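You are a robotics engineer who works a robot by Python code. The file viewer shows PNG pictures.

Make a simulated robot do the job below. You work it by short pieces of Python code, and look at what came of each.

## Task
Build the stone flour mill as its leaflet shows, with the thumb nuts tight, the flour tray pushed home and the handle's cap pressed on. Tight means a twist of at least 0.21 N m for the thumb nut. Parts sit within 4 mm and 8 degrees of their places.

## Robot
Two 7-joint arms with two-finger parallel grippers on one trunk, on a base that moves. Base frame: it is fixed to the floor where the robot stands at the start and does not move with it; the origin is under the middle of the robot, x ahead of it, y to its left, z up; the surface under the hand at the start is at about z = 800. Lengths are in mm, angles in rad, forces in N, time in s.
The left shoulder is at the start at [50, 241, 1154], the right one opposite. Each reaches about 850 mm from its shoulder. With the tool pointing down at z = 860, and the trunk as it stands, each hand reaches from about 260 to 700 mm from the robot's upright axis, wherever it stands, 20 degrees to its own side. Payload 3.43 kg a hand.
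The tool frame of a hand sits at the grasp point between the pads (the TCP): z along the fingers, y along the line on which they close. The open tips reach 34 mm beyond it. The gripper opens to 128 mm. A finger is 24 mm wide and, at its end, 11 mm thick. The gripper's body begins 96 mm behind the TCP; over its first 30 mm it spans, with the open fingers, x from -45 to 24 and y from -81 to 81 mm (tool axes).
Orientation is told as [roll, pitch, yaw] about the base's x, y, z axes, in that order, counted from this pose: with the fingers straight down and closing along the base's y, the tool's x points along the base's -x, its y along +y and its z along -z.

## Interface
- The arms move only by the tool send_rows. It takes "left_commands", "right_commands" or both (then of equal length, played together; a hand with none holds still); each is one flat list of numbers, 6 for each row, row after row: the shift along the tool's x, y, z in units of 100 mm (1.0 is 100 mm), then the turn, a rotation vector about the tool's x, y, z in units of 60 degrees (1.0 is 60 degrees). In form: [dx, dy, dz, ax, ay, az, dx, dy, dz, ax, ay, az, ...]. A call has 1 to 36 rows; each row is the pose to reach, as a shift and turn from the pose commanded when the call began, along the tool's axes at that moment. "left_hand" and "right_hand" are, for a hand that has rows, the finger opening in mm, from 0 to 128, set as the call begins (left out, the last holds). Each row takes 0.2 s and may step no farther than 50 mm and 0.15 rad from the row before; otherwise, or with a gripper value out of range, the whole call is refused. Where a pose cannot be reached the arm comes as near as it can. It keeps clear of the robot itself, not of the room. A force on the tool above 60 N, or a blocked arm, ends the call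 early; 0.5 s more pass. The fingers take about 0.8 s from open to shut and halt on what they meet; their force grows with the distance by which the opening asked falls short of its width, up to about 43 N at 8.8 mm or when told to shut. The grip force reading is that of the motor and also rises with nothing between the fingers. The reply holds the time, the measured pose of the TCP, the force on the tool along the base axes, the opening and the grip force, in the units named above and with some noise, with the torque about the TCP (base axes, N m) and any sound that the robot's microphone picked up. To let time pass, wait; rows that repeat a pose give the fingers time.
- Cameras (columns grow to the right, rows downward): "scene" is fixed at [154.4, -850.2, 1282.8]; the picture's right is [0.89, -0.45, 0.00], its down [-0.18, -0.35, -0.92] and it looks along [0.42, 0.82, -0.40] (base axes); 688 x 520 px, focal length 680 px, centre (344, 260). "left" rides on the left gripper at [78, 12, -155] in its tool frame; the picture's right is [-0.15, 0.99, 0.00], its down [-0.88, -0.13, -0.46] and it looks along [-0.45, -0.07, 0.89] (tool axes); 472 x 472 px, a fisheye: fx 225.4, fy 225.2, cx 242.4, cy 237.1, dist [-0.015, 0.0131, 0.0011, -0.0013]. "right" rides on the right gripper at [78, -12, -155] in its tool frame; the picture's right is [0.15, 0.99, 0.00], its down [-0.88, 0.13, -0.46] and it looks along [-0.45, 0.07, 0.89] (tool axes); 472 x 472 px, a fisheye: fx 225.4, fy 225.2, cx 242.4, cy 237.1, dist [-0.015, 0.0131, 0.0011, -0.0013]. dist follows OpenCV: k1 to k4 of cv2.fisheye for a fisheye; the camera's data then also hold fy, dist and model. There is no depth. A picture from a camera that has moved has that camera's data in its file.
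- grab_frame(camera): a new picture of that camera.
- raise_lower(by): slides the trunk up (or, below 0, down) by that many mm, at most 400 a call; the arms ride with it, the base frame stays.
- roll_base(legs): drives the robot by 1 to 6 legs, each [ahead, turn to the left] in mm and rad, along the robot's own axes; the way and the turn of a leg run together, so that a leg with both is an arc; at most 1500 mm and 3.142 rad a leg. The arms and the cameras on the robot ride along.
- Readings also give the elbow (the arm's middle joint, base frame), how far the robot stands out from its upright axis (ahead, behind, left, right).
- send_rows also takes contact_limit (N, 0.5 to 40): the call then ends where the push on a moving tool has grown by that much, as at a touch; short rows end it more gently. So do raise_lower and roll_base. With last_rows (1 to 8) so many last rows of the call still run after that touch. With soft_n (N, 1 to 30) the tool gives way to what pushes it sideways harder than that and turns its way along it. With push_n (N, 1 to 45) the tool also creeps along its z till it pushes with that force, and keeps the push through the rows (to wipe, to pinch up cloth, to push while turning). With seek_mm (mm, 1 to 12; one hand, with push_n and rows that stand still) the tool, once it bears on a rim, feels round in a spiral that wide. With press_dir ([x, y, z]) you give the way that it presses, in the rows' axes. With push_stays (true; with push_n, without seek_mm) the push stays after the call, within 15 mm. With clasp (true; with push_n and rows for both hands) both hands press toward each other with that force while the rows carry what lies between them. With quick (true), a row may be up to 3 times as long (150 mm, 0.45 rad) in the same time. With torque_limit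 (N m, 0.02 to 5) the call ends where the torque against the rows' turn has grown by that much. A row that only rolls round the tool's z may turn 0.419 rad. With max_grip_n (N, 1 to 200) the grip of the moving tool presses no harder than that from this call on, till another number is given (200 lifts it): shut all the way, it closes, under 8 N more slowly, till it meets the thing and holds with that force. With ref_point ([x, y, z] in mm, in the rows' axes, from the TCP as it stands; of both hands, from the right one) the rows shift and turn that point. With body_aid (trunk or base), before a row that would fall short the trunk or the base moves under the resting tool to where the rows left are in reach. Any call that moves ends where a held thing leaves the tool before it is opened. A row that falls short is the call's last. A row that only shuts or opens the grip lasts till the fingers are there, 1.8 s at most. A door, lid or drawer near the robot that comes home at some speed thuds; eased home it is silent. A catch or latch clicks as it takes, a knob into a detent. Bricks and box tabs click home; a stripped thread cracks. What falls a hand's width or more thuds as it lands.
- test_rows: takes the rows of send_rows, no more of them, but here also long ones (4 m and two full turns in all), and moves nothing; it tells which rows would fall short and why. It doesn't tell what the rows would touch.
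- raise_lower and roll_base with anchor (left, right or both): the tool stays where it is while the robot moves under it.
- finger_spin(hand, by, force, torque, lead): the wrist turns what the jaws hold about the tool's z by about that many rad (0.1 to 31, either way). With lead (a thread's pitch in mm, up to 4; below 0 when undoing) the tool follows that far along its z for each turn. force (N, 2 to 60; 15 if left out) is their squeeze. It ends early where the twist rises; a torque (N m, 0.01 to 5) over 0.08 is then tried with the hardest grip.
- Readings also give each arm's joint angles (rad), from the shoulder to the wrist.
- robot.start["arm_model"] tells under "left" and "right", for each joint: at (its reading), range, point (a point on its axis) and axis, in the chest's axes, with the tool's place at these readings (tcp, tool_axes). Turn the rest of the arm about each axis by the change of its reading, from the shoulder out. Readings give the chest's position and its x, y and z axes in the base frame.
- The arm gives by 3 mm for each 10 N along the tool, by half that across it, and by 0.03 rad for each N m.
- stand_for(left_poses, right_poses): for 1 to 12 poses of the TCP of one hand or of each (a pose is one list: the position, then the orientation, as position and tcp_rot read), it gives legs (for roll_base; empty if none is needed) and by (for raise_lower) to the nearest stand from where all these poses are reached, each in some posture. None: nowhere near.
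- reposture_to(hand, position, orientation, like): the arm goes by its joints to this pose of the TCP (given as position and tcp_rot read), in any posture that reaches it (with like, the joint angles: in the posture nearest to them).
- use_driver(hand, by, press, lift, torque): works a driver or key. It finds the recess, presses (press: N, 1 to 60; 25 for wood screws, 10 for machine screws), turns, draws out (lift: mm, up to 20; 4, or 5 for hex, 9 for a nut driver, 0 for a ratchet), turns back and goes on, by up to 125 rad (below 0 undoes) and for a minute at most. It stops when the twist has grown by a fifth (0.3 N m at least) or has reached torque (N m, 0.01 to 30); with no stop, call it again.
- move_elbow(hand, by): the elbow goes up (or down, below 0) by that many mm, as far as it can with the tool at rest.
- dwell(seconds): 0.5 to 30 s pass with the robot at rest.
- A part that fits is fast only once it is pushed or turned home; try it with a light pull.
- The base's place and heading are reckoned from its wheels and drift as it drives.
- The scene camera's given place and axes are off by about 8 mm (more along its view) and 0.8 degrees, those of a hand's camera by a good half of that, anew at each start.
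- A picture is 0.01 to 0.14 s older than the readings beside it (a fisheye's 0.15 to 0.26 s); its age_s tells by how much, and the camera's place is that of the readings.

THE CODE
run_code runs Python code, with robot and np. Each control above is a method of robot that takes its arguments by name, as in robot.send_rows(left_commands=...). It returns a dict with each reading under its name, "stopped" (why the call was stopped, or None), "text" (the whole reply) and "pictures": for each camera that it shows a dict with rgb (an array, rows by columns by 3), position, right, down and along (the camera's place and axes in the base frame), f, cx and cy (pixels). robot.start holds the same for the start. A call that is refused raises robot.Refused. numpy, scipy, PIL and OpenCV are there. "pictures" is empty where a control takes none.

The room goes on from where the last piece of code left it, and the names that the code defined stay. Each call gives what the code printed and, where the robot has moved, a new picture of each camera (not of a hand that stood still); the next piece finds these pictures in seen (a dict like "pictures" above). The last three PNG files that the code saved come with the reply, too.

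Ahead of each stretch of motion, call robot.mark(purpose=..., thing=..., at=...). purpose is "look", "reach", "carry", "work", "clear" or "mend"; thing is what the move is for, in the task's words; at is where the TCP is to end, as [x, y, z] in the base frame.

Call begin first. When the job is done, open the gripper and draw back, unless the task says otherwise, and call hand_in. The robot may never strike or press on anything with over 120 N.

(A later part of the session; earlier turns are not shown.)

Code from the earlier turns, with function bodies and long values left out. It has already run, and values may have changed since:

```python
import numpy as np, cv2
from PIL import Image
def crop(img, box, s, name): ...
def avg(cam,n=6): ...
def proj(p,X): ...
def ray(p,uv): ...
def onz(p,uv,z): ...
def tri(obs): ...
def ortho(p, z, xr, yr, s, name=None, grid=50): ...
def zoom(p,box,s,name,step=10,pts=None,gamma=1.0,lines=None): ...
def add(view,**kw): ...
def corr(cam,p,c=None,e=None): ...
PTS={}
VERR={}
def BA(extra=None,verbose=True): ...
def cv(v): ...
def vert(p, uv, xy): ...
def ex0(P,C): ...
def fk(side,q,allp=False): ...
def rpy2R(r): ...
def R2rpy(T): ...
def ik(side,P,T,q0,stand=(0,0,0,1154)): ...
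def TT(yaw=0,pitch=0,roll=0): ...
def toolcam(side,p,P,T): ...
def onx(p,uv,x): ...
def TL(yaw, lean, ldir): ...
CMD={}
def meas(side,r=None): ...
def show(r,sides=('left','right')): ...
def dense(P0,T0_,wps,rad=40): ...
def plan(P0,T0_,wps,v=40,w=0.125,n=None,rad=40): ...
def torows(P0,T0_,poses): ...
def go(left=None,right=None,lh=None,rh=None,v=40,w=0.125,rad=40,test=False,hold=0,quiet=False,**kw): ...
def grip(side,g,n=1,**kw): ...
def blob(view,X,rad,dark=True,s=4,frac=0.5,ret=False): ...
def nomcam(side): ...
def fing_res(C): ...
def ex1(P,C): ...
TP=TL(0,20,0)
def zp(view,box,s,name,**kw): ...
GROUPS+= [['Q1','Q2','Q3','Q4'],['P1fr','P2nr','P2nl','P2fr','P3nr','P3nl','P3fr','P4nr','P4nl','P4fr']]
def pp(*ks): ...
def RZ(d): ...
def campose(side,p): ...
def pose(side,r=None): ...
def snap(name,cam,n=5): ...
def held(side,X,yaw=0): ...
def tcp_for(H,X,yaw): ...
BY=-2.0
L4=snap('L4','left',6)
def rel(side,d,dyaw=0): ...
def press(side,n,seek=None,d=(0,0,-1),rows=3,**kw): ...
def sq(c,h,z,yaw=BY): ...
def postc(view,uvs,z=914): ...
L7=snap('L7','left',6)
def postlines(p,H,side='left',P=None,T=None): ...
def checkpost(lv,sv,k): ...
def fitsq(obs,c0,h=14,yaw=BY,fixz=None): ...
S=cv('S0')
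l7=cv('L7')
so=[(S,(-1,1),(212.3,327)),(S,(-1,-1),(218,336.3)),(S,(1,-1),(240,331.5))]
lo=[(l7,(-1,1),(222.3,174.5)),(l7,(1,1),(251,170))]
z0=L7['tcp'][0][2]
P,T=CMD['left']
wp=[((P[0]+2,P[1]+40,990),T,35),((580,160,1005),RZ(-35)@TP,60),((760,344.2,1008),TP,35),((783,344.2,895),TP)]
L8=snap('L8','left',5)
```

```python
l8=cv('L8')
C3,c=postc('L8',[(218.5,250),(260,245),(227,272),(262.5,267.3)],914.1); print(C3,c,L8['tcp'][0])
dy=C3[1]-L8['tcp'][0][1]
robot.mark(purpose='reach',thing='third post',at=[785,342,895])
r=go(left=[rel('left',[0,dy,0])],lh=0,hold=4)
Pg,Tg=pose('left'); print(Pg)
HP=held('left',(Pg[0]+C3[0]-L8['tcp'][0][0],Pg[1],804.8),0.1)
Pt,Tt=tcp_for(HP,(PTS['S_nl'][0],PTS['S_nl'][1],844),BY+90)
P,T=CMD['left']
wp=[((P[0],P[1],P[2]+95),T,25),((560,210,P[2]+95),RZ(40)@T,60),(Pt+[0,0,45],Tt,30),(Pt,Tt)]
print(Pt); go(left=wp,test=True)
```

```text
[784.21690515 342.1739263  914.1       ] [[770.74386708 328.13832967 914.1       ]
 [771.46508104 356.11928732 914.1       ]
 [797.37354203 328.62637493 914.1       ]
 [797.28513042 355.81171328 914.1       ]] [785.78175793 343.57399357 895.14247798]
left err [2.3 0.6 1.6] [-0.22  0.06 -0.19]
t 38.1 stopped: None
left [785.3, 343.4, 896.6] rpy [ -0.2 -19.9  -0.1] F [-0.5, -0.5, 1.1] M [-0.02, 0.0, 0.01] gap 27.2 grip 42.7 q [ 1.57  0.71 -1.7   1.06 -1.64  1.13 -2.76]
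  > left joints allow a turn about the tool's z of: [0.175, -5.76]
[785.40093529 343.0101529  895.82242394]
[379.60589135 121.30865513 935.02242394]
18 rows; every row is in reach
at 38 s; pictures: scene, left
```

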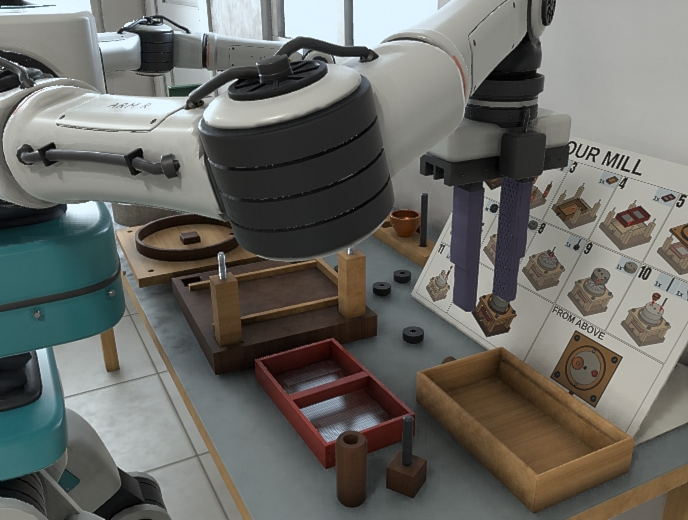

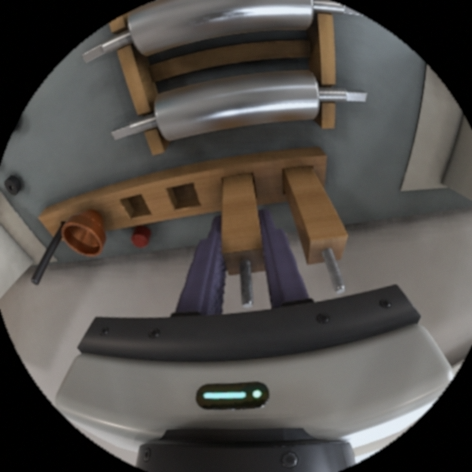

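```python
CMD['left']=(Pg,Tg); P,T=CMD['left']
wp=[((P[0],P[1],P[2]+95),T,25),((560,210,P[2]+95),RZ(40)@T,60),(Pt+[0,0,45],Tt,30),(Pt,Tt)]
robot.mark(purpose='carry',thing='third post',at=list(Pt-[0,0,34]))
go(left=wp)
L9=snap('L9','left',6); S9=snap('S9','scene',5)
checkpost('L9','S9','S_nl'); zp('L9',(0,0,472,320),2.8,'b.png',gamma=0.7);
```

```text
left err [-1.7 -2.3 -1.7] [0.22 0.11 0.37]
t 42.1 stopped: None
left [377.9, 119.0, 933.3] rpy [ -0.1 -20.2  88.1] F [-0.4, -0.7, -0.6] M [-0.02, 0.0, 0.02] gap 27.2 grip 42.5 q [ 1.83  0.31 -1.78  2.29 -1.35  1.65  0.32]
  > left joints allow a turn about the tool's z of: [3.316, -3.316]
post bottom [378.25735477 118.28628252 842.35061371] [ 4.87198359e-02 -2.34209395e-01  8.83333998e+01] socket [379.54854934 119.74485331 831.76825235]
at 42 s; pictures: scene, left, a.png, b.png
```

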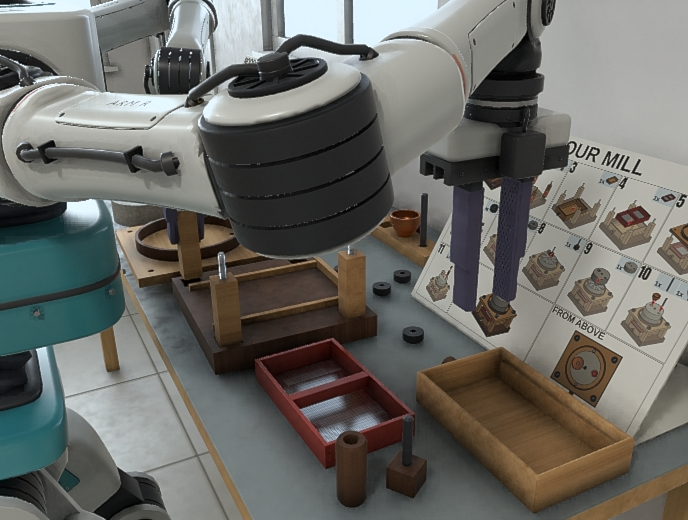

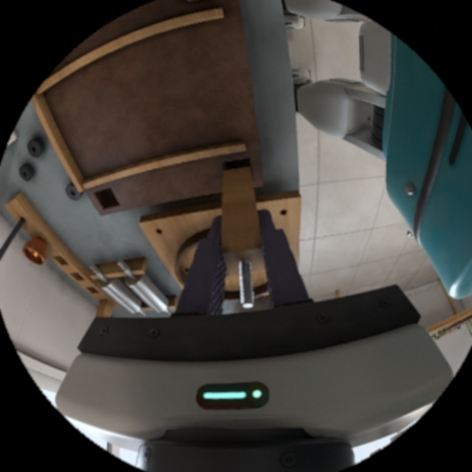

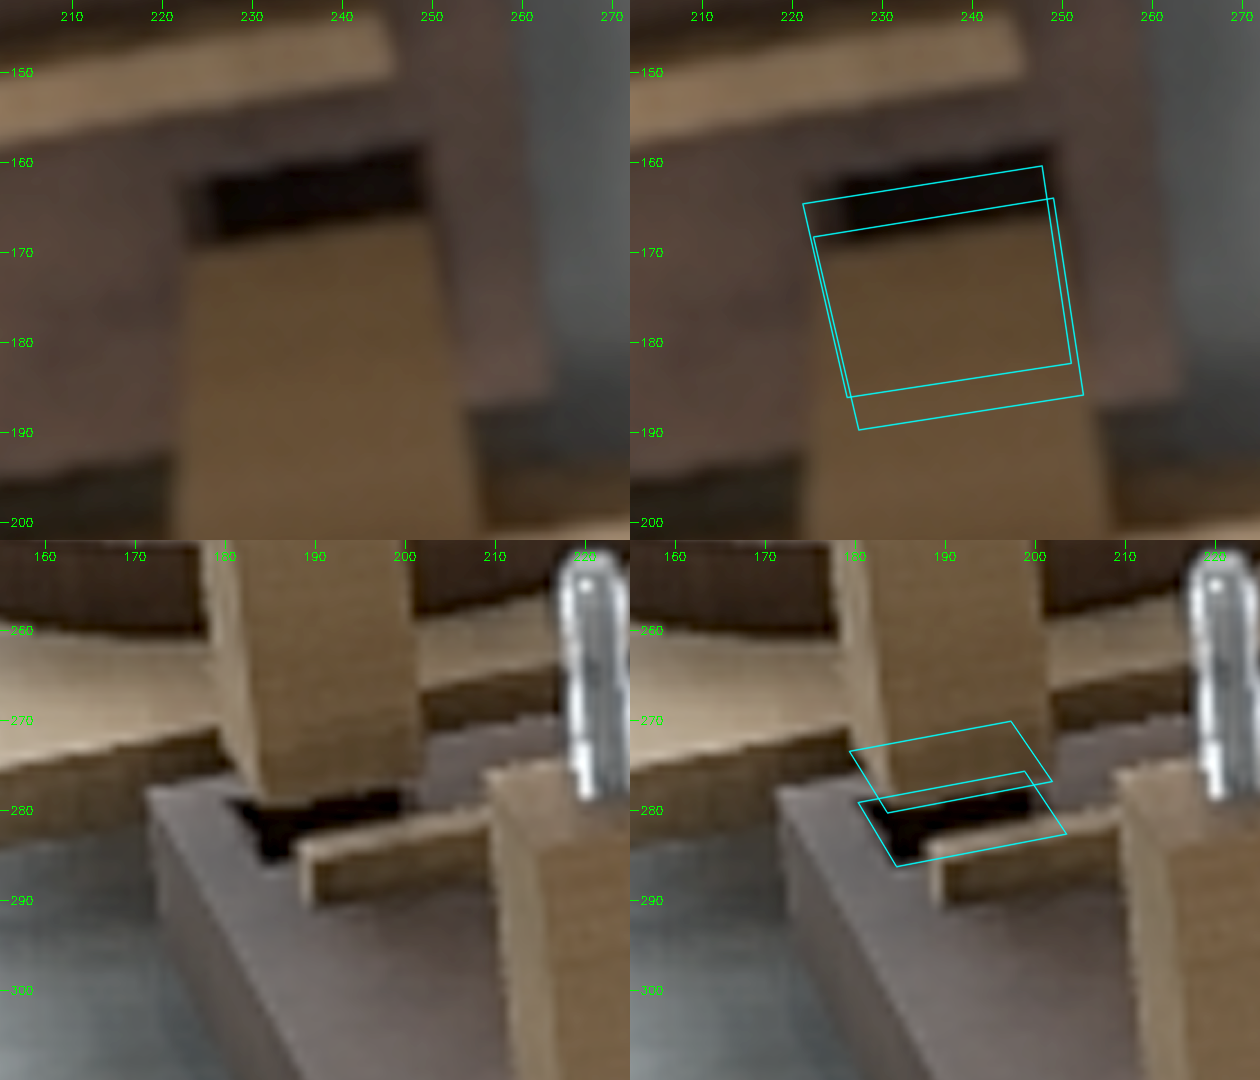

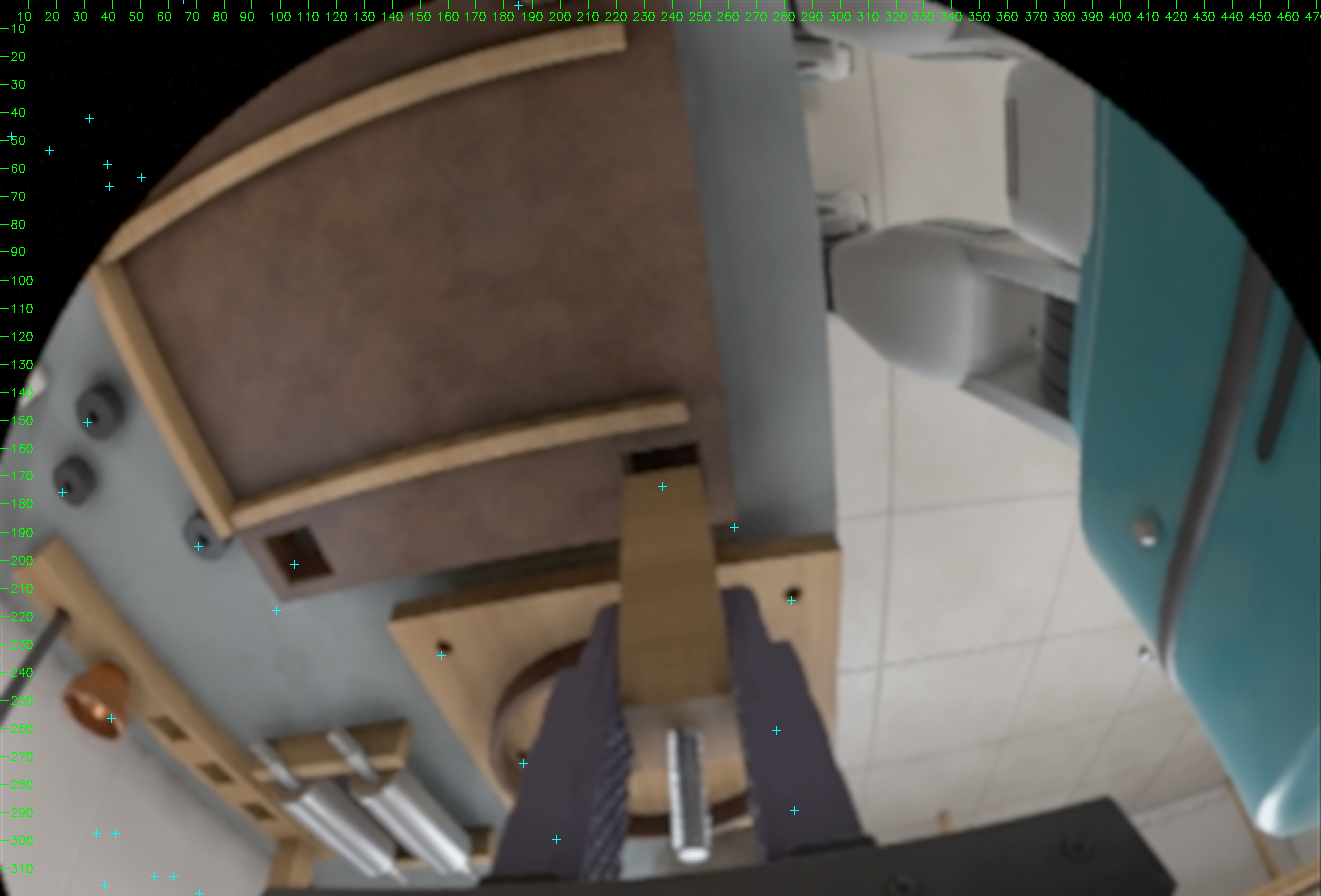

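```python
for k in('N1','N2','N3','D_nr','D_fr'):
    uv,X,d=blob('L9',PTS[k]+[-2,-3,0],9 if k[0]=='N' else 11,ret=True); print(k,np.round(uv,1),np.round(X-PTS[k],1),d); add('L9',**{k:uv})
add('L9',S_fl=(106.3,198.6,.5),B_nl=(263.3,185.7,.6))
add('L8',P3nr=(218.5,250,.5),P3nl=(260,245,.5),P3fr=(227,272,.5),P4nr=(305.8,237,.5),P4nl=(343.3,232,.5),CAP=(140,239,1.5))
BA(ex1,verbose=True)
for k,e in VERR.items(): print(k,np.round(e[:3],1),np.round(np.degrees(e[3:]),2))
S=cv('S0'); l9=cv('L9')
lo=[(l9,(1,-1),(223,170)),(l9,(-1,-1),(249.3,166.2))]; so=[(S,(-1,1),(179.3,273.5)),(S,(-1,-1),(183.5,280)),(S,(1,-1),(202,276.3))]
print('post',fitsq(so+lo,[378,118,843]),fitsq(lo,[378,118,843],fixz=843))
print('socket',fitsq([(l9,(1,-1),(222,162)),(l9,(-1,-1),(249.5,158))],[378,118,832],h=14.5,fixz=PTS['S_nl'][2]))
```

```text
N1 [ 72.4 192.8   0.2] [-6.1 -2.4  0. ] 7.3191133
N2 [ 33.3 149.    0.2] [-6.5 -0.   0. ] 6.7434525
N3 [ 24.2 173.8   0.2] [-7.8 -0.6  0. ] 6.9965863
D_nr [2.832e+02 2.120e+02 2.000e-01] [-1.1 -3.9  0. ] 8.19179
D_fr [1.586e+02 2.310e+02 2.000e-01] [-4.4 -4.7  0. ] 8.331427
cost 121.56756092121125 595
scene [ 0.1  8.4 20.8] [ 0.44 -0.28  0.67] sd [1.3 1.6 1.5] [0.07 0.07 0.07]
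left [-0.1 -2.6  0.2] [ 0.45 -0.02  0.42] sd [0.5 0.8 0.9] [0.09 0.09 0.07]
right [1.  0.6 4.5] [ 0.04  0.01 -0.27] sd [0.5 0.8 1.1] [0.11 0.09 0.08]
B_fl [582.6 134.8 831.3] [0.7 0.9 1.3]
B_fr [ 573.7 -114.1  831.1] [0.6 0.6 1.3]
B_nl [353.5 144.6 831.3] [0.6 0.8 1.3]
B_nr [ 344.7 -105.8  831.2] [0.5 0.6 1.3]
Bc [410.6 694.  852.9] [1.3 3.4 2.1]
CAP [848.1 195.8 809.1] [5.3 2.9 5.5]
D_fl [512.7 387.1 830.7] [0.8 1.3 1.3]
D_fr [507.5 187.  830.7] [0.5 0.6 1.3]
D_nl [337.2 392.3 830.7] [0.7 0.9 1.3]
D_nr [331.8 191.5 830.7] [0.5 0.6 1.3]
F_f [499.3 287.2 830.8] [0.8 1.  1.3]
F_n [344.9 291.7 830.7] [0.8 1.  1.3]
G [ 397.5 -375.6  866.2] [0.6 0.7 1.3]
K1 [ 433.3 -380.   822.5] [0.7 0.8 1.3]
K2 [ 450.  -404.3  823. ] [0.7 0.8 1.4]
K3 [ 474.3 -389.6  822.7] [0.7 0.8 1.3]
K4 [ 457.6 -365.5  822.5] [0.7 0.9 1.4]
N1 [624.7  93.4 811.9] [0.5 0.4 1.2]
N2 [647.5   2.2 812.1] [0.5 0.4 1.2]
N3 [700.1  26.4 812. ] [0.6 0.5 1.2]
N4 [ 612.  -145.9  811.9] [0.5 0.5 1.2]
P1fr [799.5 208.1 913.6] [0.9 0.6 1.2]
P1nr [772.6 208.4 913.5] [0.8 0.6 1.2]
P2fr [799.9 269.2 913.8] [0.9 0.6 1.2]
P2nl [772.2 296.4 913.8] [0.8 0.6 1.2]
P2nr [772.7 268.7 913.6] [0.8 0.5 1.2]
P3fr [799.8 329.7 913.6] [0.9 0.6 1.2]
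P3nl [772.6 357.4 913.7] [0.9 0.7 1.2]
P3nr [772.5 329.  913.6] [0.8 0.6 1.2]
P4fr [800.2 390.1 913.7] [1.1 1.  1.3]
P4nl [771.9 416.8 913.7] [1.  0.9 1.3]
P4nr [771.7 389.  913.6] [0.9 0.8 1.3]
Q1 [785.2 222.2 946.3] [1.  0.7 1.3]
Q2 [786.4 283.  946.5] [1.1 0.8 1.3]
Q3 [786.3 343.6 946.4] [1.2 1.2 1.3]
Q4 [786.1 404.2 946.4] [1.3 1.5 1.3]
Rc [398.2 518.7 857.5] [0.8 1.3 1.5]
Rf [358.1 521.1 857.4] [0.8 1.3 1.5]
Rh [448.2 515.1 857.5] [0.8 1.3 1.5]
SP [ 454.  -384.6  876.3] [0.6 0.7 1.3]
S_fl [554.3 111.8 831.4] [0.6 0.6 1.3]
S_fr [547.5 -89.  831.2] [0.6 0.6 1.3]
S_nl [379.1 118.8 831.2] [0.6 0.7 1.3]
S_nr [371.9 -82.5 831.1] [0.5 0.6 1.3]
T_fl [ 662.3 -269.8  836.9] [0.7 0.7 1.3]
T_fr [ 662.4 -473.4  836.9] [0.9 0.9 1.3]
T_nl [ 538.6 -269.2  837. ] [0.6 0.8 1.3]
T_nr [ 538.7 -471.7  837.5] [0.8 0.9 1.3]
V_fl [ 496.9 -132.3  825.5] [0.5 0.5 1.3]
V_fr [ 502.5 -324.3  825.5] [0.6 0.7 1.3]
V_nl [ 387.  -136.3  825.5] [0.5 0.6 1.3]
V_nr [ 393.2 -327.4  825.9] [0.6 0.7 1.3]
a_nl [537.1 -75.1 846.5] [0.6 0.6 1.3]
a_nr [ 535.3 -104.5  846.6] [0.6 0.6 1.3]
n_fl [387.2 -68.7 831.1] [0.5 0.7 1.3]
n_nl [357.8 -67.  831.2] [0.6 0.8 1.3]
s_nl [534.1 -74.  831.3] [0.6 0.5 1.3]
L8 {'CAP': [-0.8, -0.1]}
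L0 {'F_f': [0.1, -0.7]}
L6 {'P3fr': [-0.8, 0.1]}
L7 {'V_fl': [1.0, -0.1], 'T_fl': [1.9, 0.6], 'V_fr': [0.4, 0.8]}
R0 {'V_nl': [-0.7, 0.9], 'K1': [-0.6, -0.5], 'K4': [-0.7, 0.2]}
R2 {'T_nl': [0.2, 0.8], 'T_fr': [0.1, 0.7]}
S0 {'S_fl': [0.7, 1.0]}
L2 {'P3nl': [-0.1, 0.9], 'P3fr': [0.5, -0.5], 'P4nl': [-0.6, 0.5], 'P4fr': [1.3, -0.4], 'P1fr': [0.3, -0.7]}
L0 [-1.1  1.2 -0.6] [0.01 0.04 0.2 ]
R0 [-0.5 -0.9  0.1] [-0.01  0.01 -0.05]
L1 [-1.1  0.2  0.2] [0.02 0.07 0.02]
R1 [-1.  -0.  -0.8] [-0.01  0.02 -0.02]
L2 [-1.7 -0.5 -1.1] [-0.01  0.07 -0.01]
R2 [ 0.2  0.2 -0.3] [ 0.02 -0.02  0.03]
L3 [-0.2 -0.2 -0.7] [ 0.06 -0.   -0.02]
L4 [0.1 0.1 0.2] [-0.01 -0.04  0.01]
L6 [ 0.5 -0.3 -1.9] [-0.01  0.02 -0.02]
L7 [ 0.5 -0.6  0.9] [-0.07 -0.05  0.  ]
L8 [0.3 1.  0.6] [ 0.01 -0.02  0.02]
L9 [0.4 0.1 2.3] [ 0.04 -0.07 -0.03]
post (array([379.55515179, 124.07508349, 839.02978358]), array([ 0.3, -0.3,  0.2, -0. , -0.1,  0.2,  0.4,  0.1, -0.1, -0.1])) (array([379.37296574, 121.86417574, 842.9988199 ]), array([-0. ,  0.1,  0. , -0.1, -0. ]))
socket (array([378.76000598, 118.6921934 , 831.19730628]), array([ 0.5,  0. , -0.5, -0.1,  0. ]))
at 42 s; pictures: none, as the robot has not moved
```

```python
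a=zoom(L4,(212,155,282,280),6,None,gamma=0.7); b=zoom(L7,(212,155,282,280),6,None,gamma=0.7); c=zoom(L9,(212,155,282,280),6,None,gamma=0.55)
Image.fromarray(np.hstack([a,b,c])).save('a.png')
```

```text
at 42 s; pictures: a.png
```

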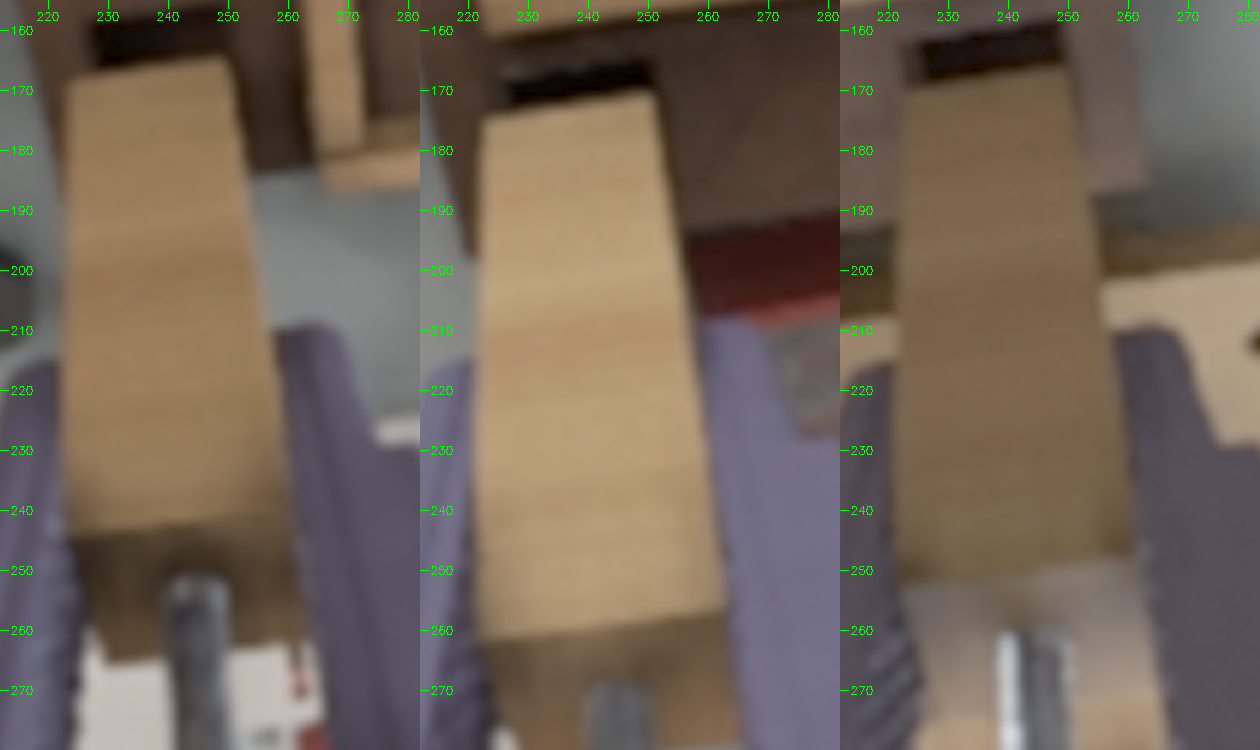

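```python
robot.mark(purpose='carry',thing='third post',at=[378,116.5,901])
z0=L9['tcp'][0][2]
r=go(left=[rel('left',[-0.4,-3.0,-5])+(2,),rel('left',[-0.4,-3.0,-43])],v=5,contact_limit=18)
CMD['left']=pose('left'); print('went down',z0-CMD['left'][0][2],CMD['left'][0])
```

```text
t 44.6 stopped: stopped in row 10 (left hand): the force on the tool changed by as much as was asked; the commanded pose now lies on the row's line, as far along as the tool got
left [378.1, 116.9, 902.3] rpy [ -0.3 -20.5  88.1] F [0.6, 0.9, 0.7] M [0.04, 0.04, 0.0] gap 27.2 grip 42.9 q [ 1.77  0.28 -1.85  2.27 -1.45  1.61  0.35]
  > left joints allow a turn about the tool's z of: [3.316, -2.618]
  > stopped in row 10 (left hand): the force on the tool changed by as much as was asked; the commanded pose now lies on the row's line, as far along as the tool got
went down 31.546260633229622 [377.94101481 117.07195713 901.83237798]
at 45 s; pictures: scene, left
```

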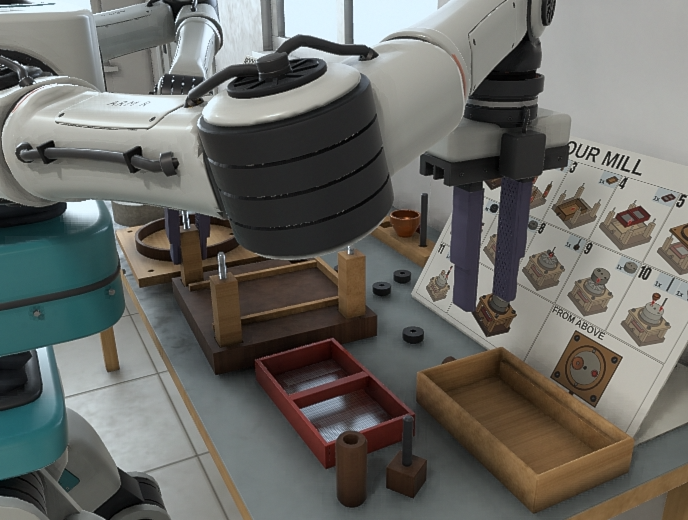

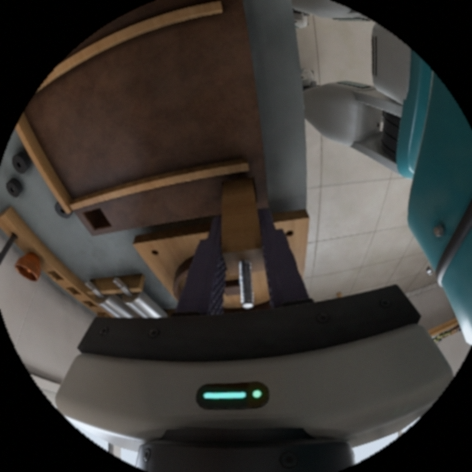

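```python
robot.mark(purpose='clear',thing='third post',at=[378,110,1010])
r=grip('left',40)
CMD['left']=pose('left'); P,T=CMD['left']
TP4=TL(0,24,0)
robot.mark(purpose='reach',thing='fourth post',at=[782,403,897])
wp=[((P[0],P[1]-5,1015),T,20),((570,260,1012),RZ(35)@TP,60),((755,402.5,1008),TP4,35),((781,402.5,897),TP4)]
go(left=wp,test=True)
```

```text
t 45.3 stopped: None
left [378.2, 117.0, 902.4] rpy [ -0.1 -20.   88. ] F [0.0, 0.0, 0.3] M [0.0, -0.01, 0.04] gap 40.1 grip 0.1 q [ 1.77  0.29 -1.85  2.27 -1.45  1.61  0.34]
  > left joints allow a turn about the tool's z of: [3.316, -2.618]
20 rows; every row is in reach
at 45 s; pictures: scene, left
```

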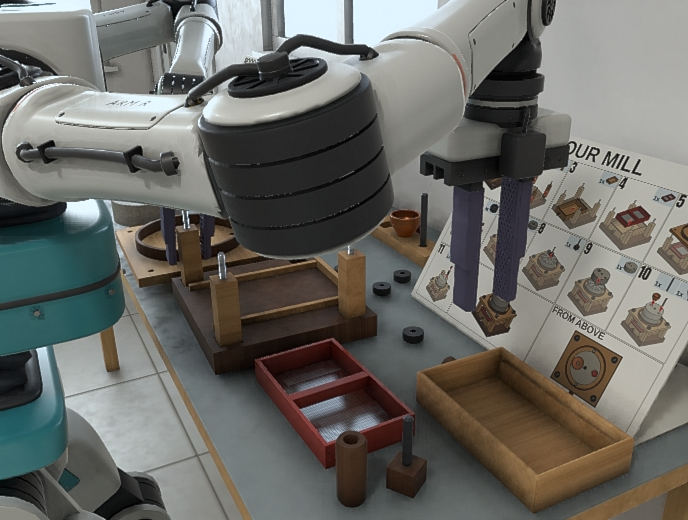

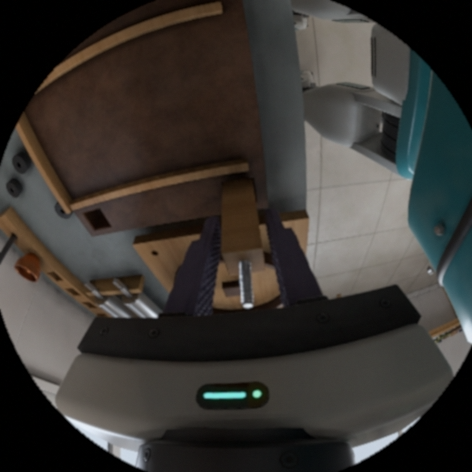

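```python
go(left=wp)
L10=snap('L10','left',5)
zp('L10',(170,150,330,330),6,'a.png',gamma=0.8);
```

```text
left err [-0.2 -0.5  1.4] [ 0.36 -0.41 -0.06]
t 49.8 stopped: None
left [780.8, 402.0, 898.4] rpy [  0.4 -24.4  -0.2] F [-0.3, 0.7, 0.2] M [0.02, 0.0, -0.03] gap 40.1 grip 0.0 q [ 1.6   0.83 -1.78  1.1  -1.6   1.01 -2.84]
  > left joints allow a turn about the tool's z of: [0.175, -5.76]
at 50 s; pictures: scene, left, a.png
```

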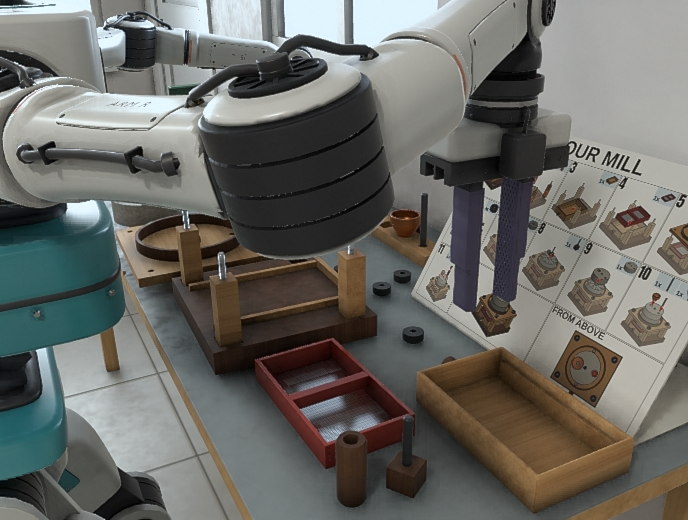

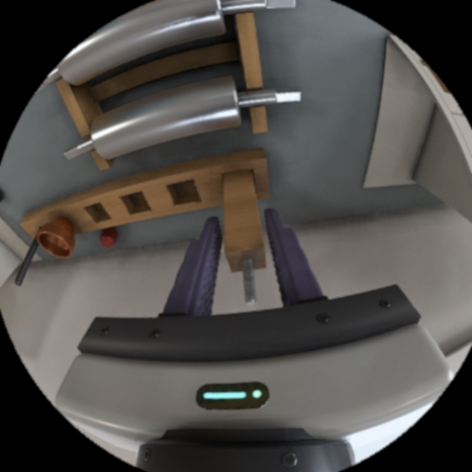

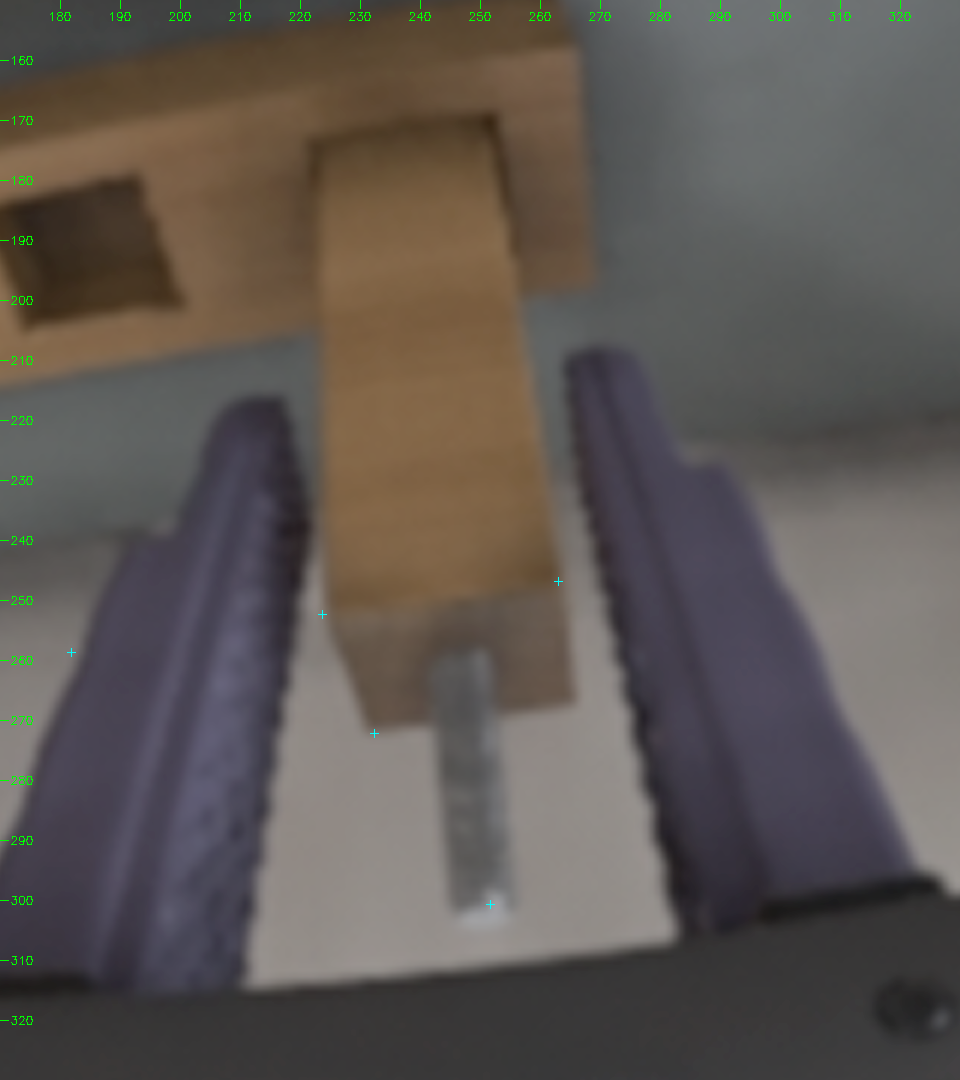

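```python
r=grip('left',0)
Pg,Tg=pose('left'); print(Pg); CMD['left']=(Pg,Tg); P,T=CMD['left']
HP=held('left',(786.2,Pg[1],804.3),0.0)
Pt,Tt=tcp_for(HP,(PTS['S_fl'][0],PTS['S_fl'][1],843),BY)
wp=[((P[0],P[1],P[2]+95),T,25),(Pt+[0,0,52],Tt,30),(Pt,Tt)]
robot.mark(purpose='carry',thing='fourth post',at=list(Pt-[0,0,34]))
go(left=wp)
L11=snap('L11','left',6); S11=snap('S11','scene',5)
checkpost('L11','S11','S_fl'); zp('L11',(0,0,472,320),2.8,'b.png',gamma=0.7);
```

```text
t 50.5 stopped: None
left [780.7, 402.1, 898.7] rpy [  0.4 -24.5  -0.2] F [-0.1, 0.0, -0.1] M [0.04, -0.03, -0.03] gap 27.3 grip 42.3 q [ 1.6   0.83 -1.78  1.1  -1.6   1.01 -2.84]
  > left joints allow a turn about the tool's z of: [0.175, -5.76]
[781.12094301 402.56992137 898.79545098]
left err [-0.1 -1.2  2.6] [-0.04  0.04  0.03]
t 53.7 stopped: None
left [549.1, 110.8, 940.1] rpy [  0.4 -24.4  -2.2] F [-0.7, -0.4, -1.3] M [0.0, 0.01, -0.01] gap 27.1 grip 43.0 q [ 1.79  0.63 -1.8   2.2  -1.92  1.38 -1.55]
  > left joints allow a turn about the tool's z of: [1.571, -4.887]
post bottom [554.65741769 110.36172005 845.78220575] [-0.05052782  0.06281406 -1.92599079] socket [554.30335668 111.80913936 831.41403344]
at 54 s; pictures: scene, left, a.png, b.png
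```

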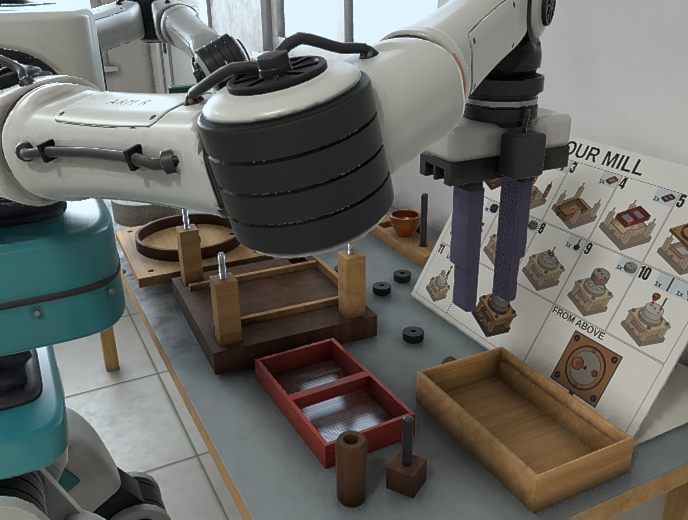

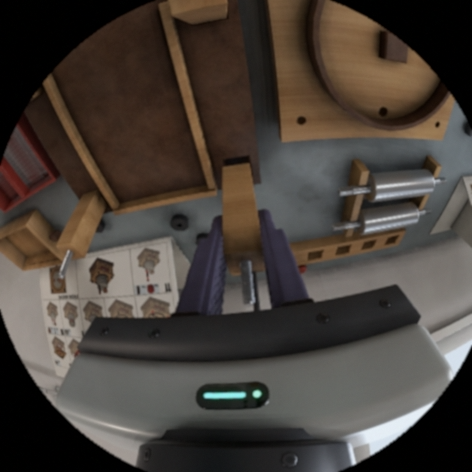

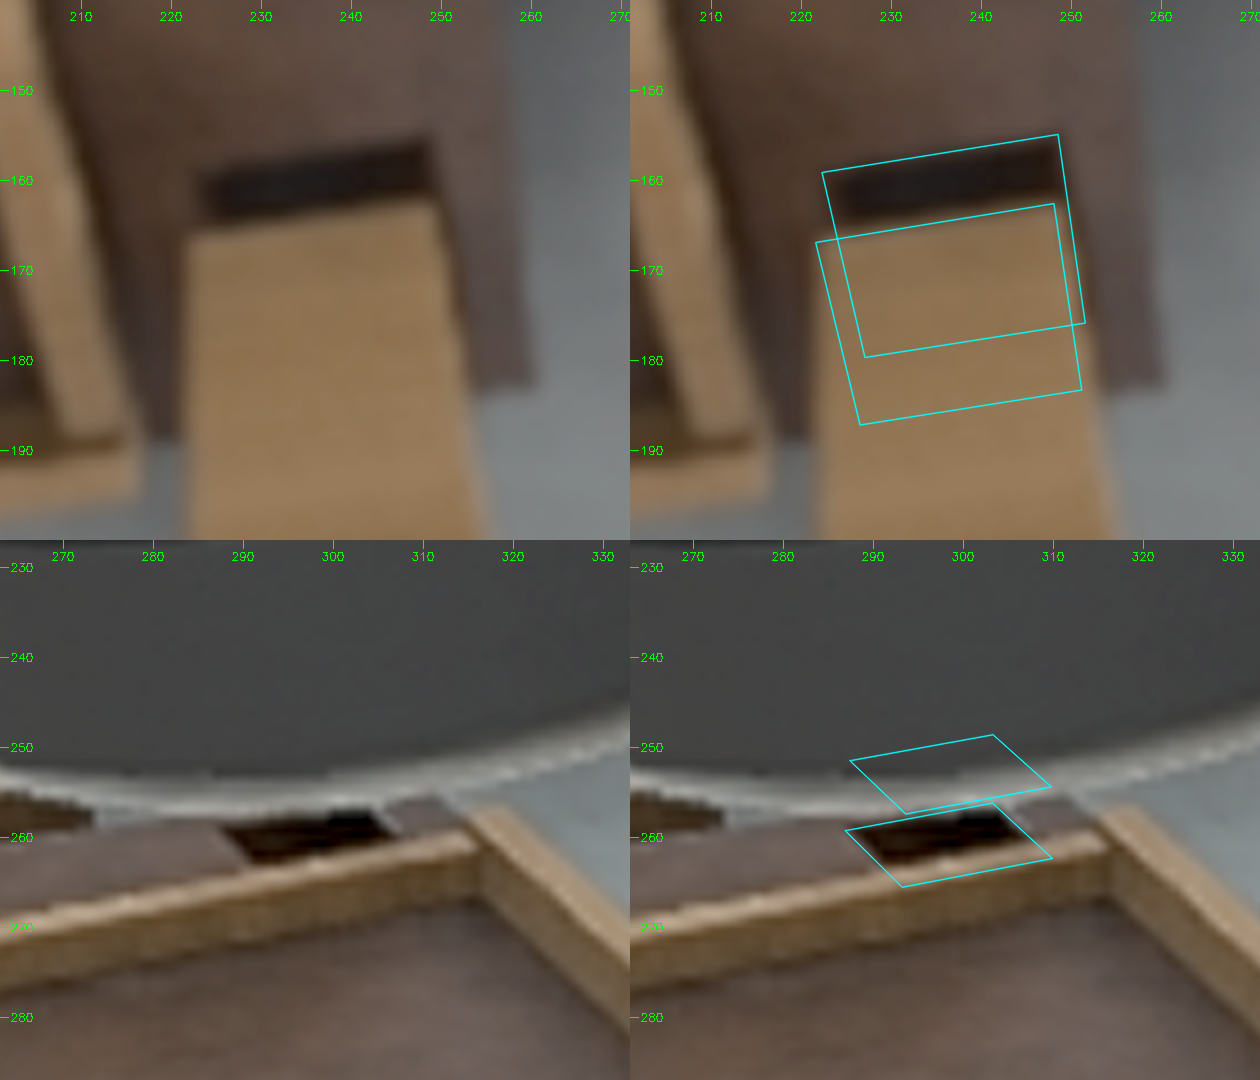

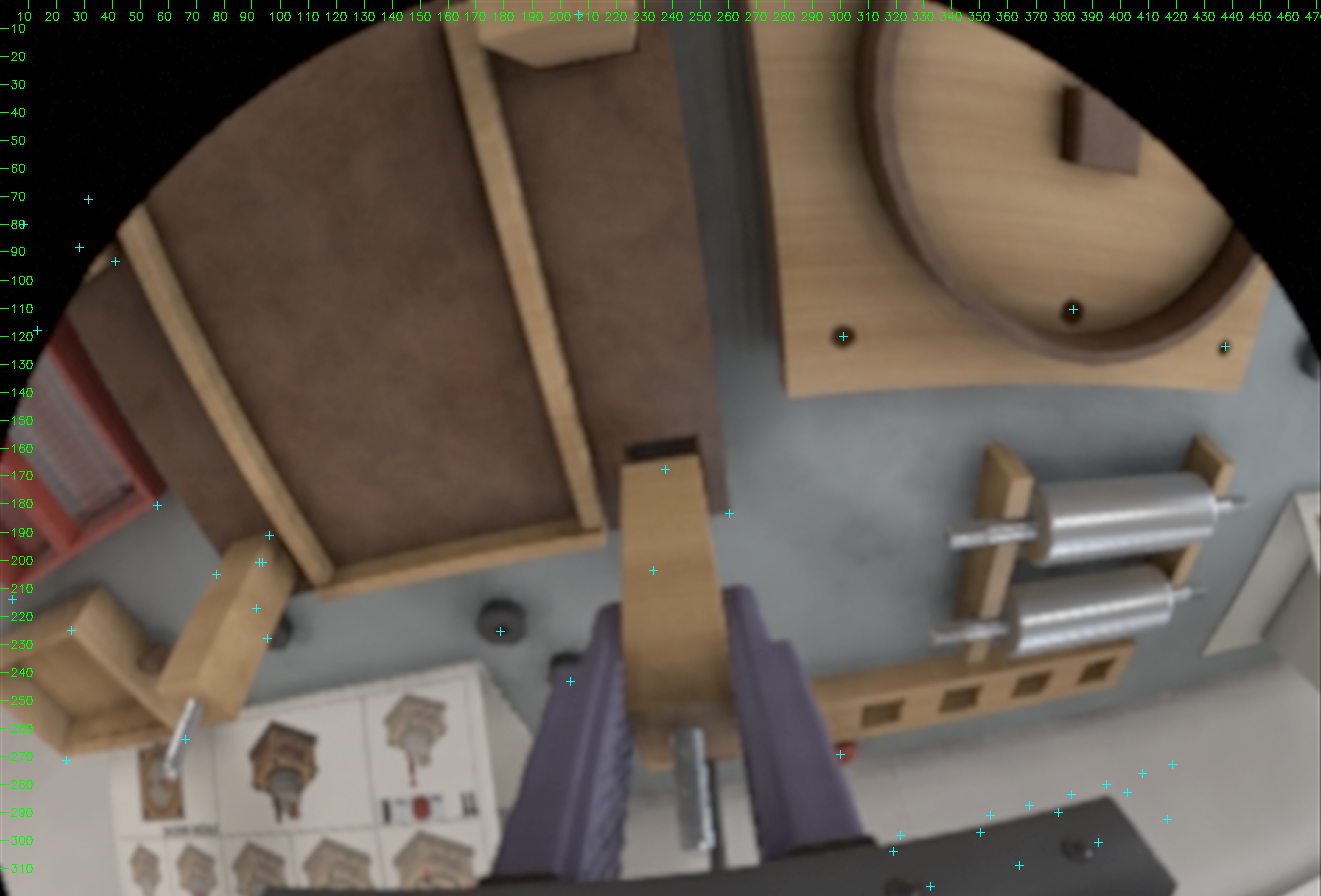

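```python
robot.mark(purpose='carry',thing='fourth post',at=[549.5,112,904])
z0=L11['tcp'][0][2]
r=go(left=[rel('left',[0.2,1.2,-7])+(2,),rel('left',[0.2,1.2,-46])],v=5,contact_limit=18)
CMD['left']=pose('left'); print('went down',z0-CMD['left'][0][2],CMD['left'][0])
for k in('N2','D_fr','D_fl','F_f'):
    uv,X,d=blob('L11',PTS[k],9 if k[0]=='N' else 11,ret=True); add('L11',**{k:uv})
def orthoR(p,z,c,yaw,hx,hy,s,name=None,grid=10,gamma=1):
    # local frame at c, turned by yaw; picture up = +x, left = +y
    xs=np.arange(hx,-hx,-1/s); ys=np.arange(hy,-hy,-1/s); Y,X=np.meshgrid(ys,xs)
    P=np.stack([X,Y,np.zeros_like(X)],-1)@RZ(yaw).T+[c[0],c[1],z]
    uv=proj(p,P).astype(np.float32); im=cv2.remap(p['rgb'],uv[...,0],uv[...,1],cv2.INTER_CUBIC)
    if gamma!=1: im=(255*(im/255.)**gamma).astype(np.uint8)
    if grid:
        for x in range(-int(hx//grid)*grid,int(hx),grid):
            r_=int(round((hx-x)*s)); cv2.line(im,(0,r_),(8,r_),(0,255,0),1); cv2.putText(im,str(x),(10,r_+4),0,0.33,(0,255,0),1)
        for y in range(-int(hy//grid)*grid,int(hy),grid):
            c_=int(round((hy-y)*s)); cv2.line(im,(c_,0),(c_,8),(0,255,0),1); cv2.putText(im,str(y),(c_-10,18),0,0.33,(0,255,0),1)
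    if name: Image.fromarray(im).save(name)
    return im
BC=np.mean([PTS[k] for k in('S_nr','S_nl','S_fr','S_fl')],0); print('base centre',BC)
orthoR(cv('R2'),837,(600.5,-371),-0.3,75,140,4.5,'a.png')
orthoR(cv('L4'),841.3,BC,BY,130,130,4.5,'b.png',gamma=0.8)
orthoR(cv('R1'),841.3,BC,BY,130,130,4.5,'c.png',gamma=0.8);
```

```text
t 56.5 stopped: stopped in row 11 (left hand): the force on the tool changed by as much as was asked; the commanded pose now lies on the row's line, as far along as the tool got
left [550.4, 110.8, 905.5] rpy [  0.4 -24.7  -2.3] F [0.5, -0.1, 1.4] M [0.0, -0.01, -0.01] gap 27.1 grip 42.9 q [ 1.72  0.62 -1.86  2.2  -2.04  1.35 -1.51]
  > left joints allow a turn about the tool's z of: [1.571, -5.061]
  > stopped in row 11 (left hand): the force on the tool changed by as much as was asked; the commanded pose now lies on the row's line, as far along as the tool got
went down 35.269487828274464 [550.75023939 110.86307422 905.0136436 ]
base centre [463.20946509  14.79827556 831.2359096 ]
at 56 s; pictures: scene, left, a.png, b.png, c.png
```

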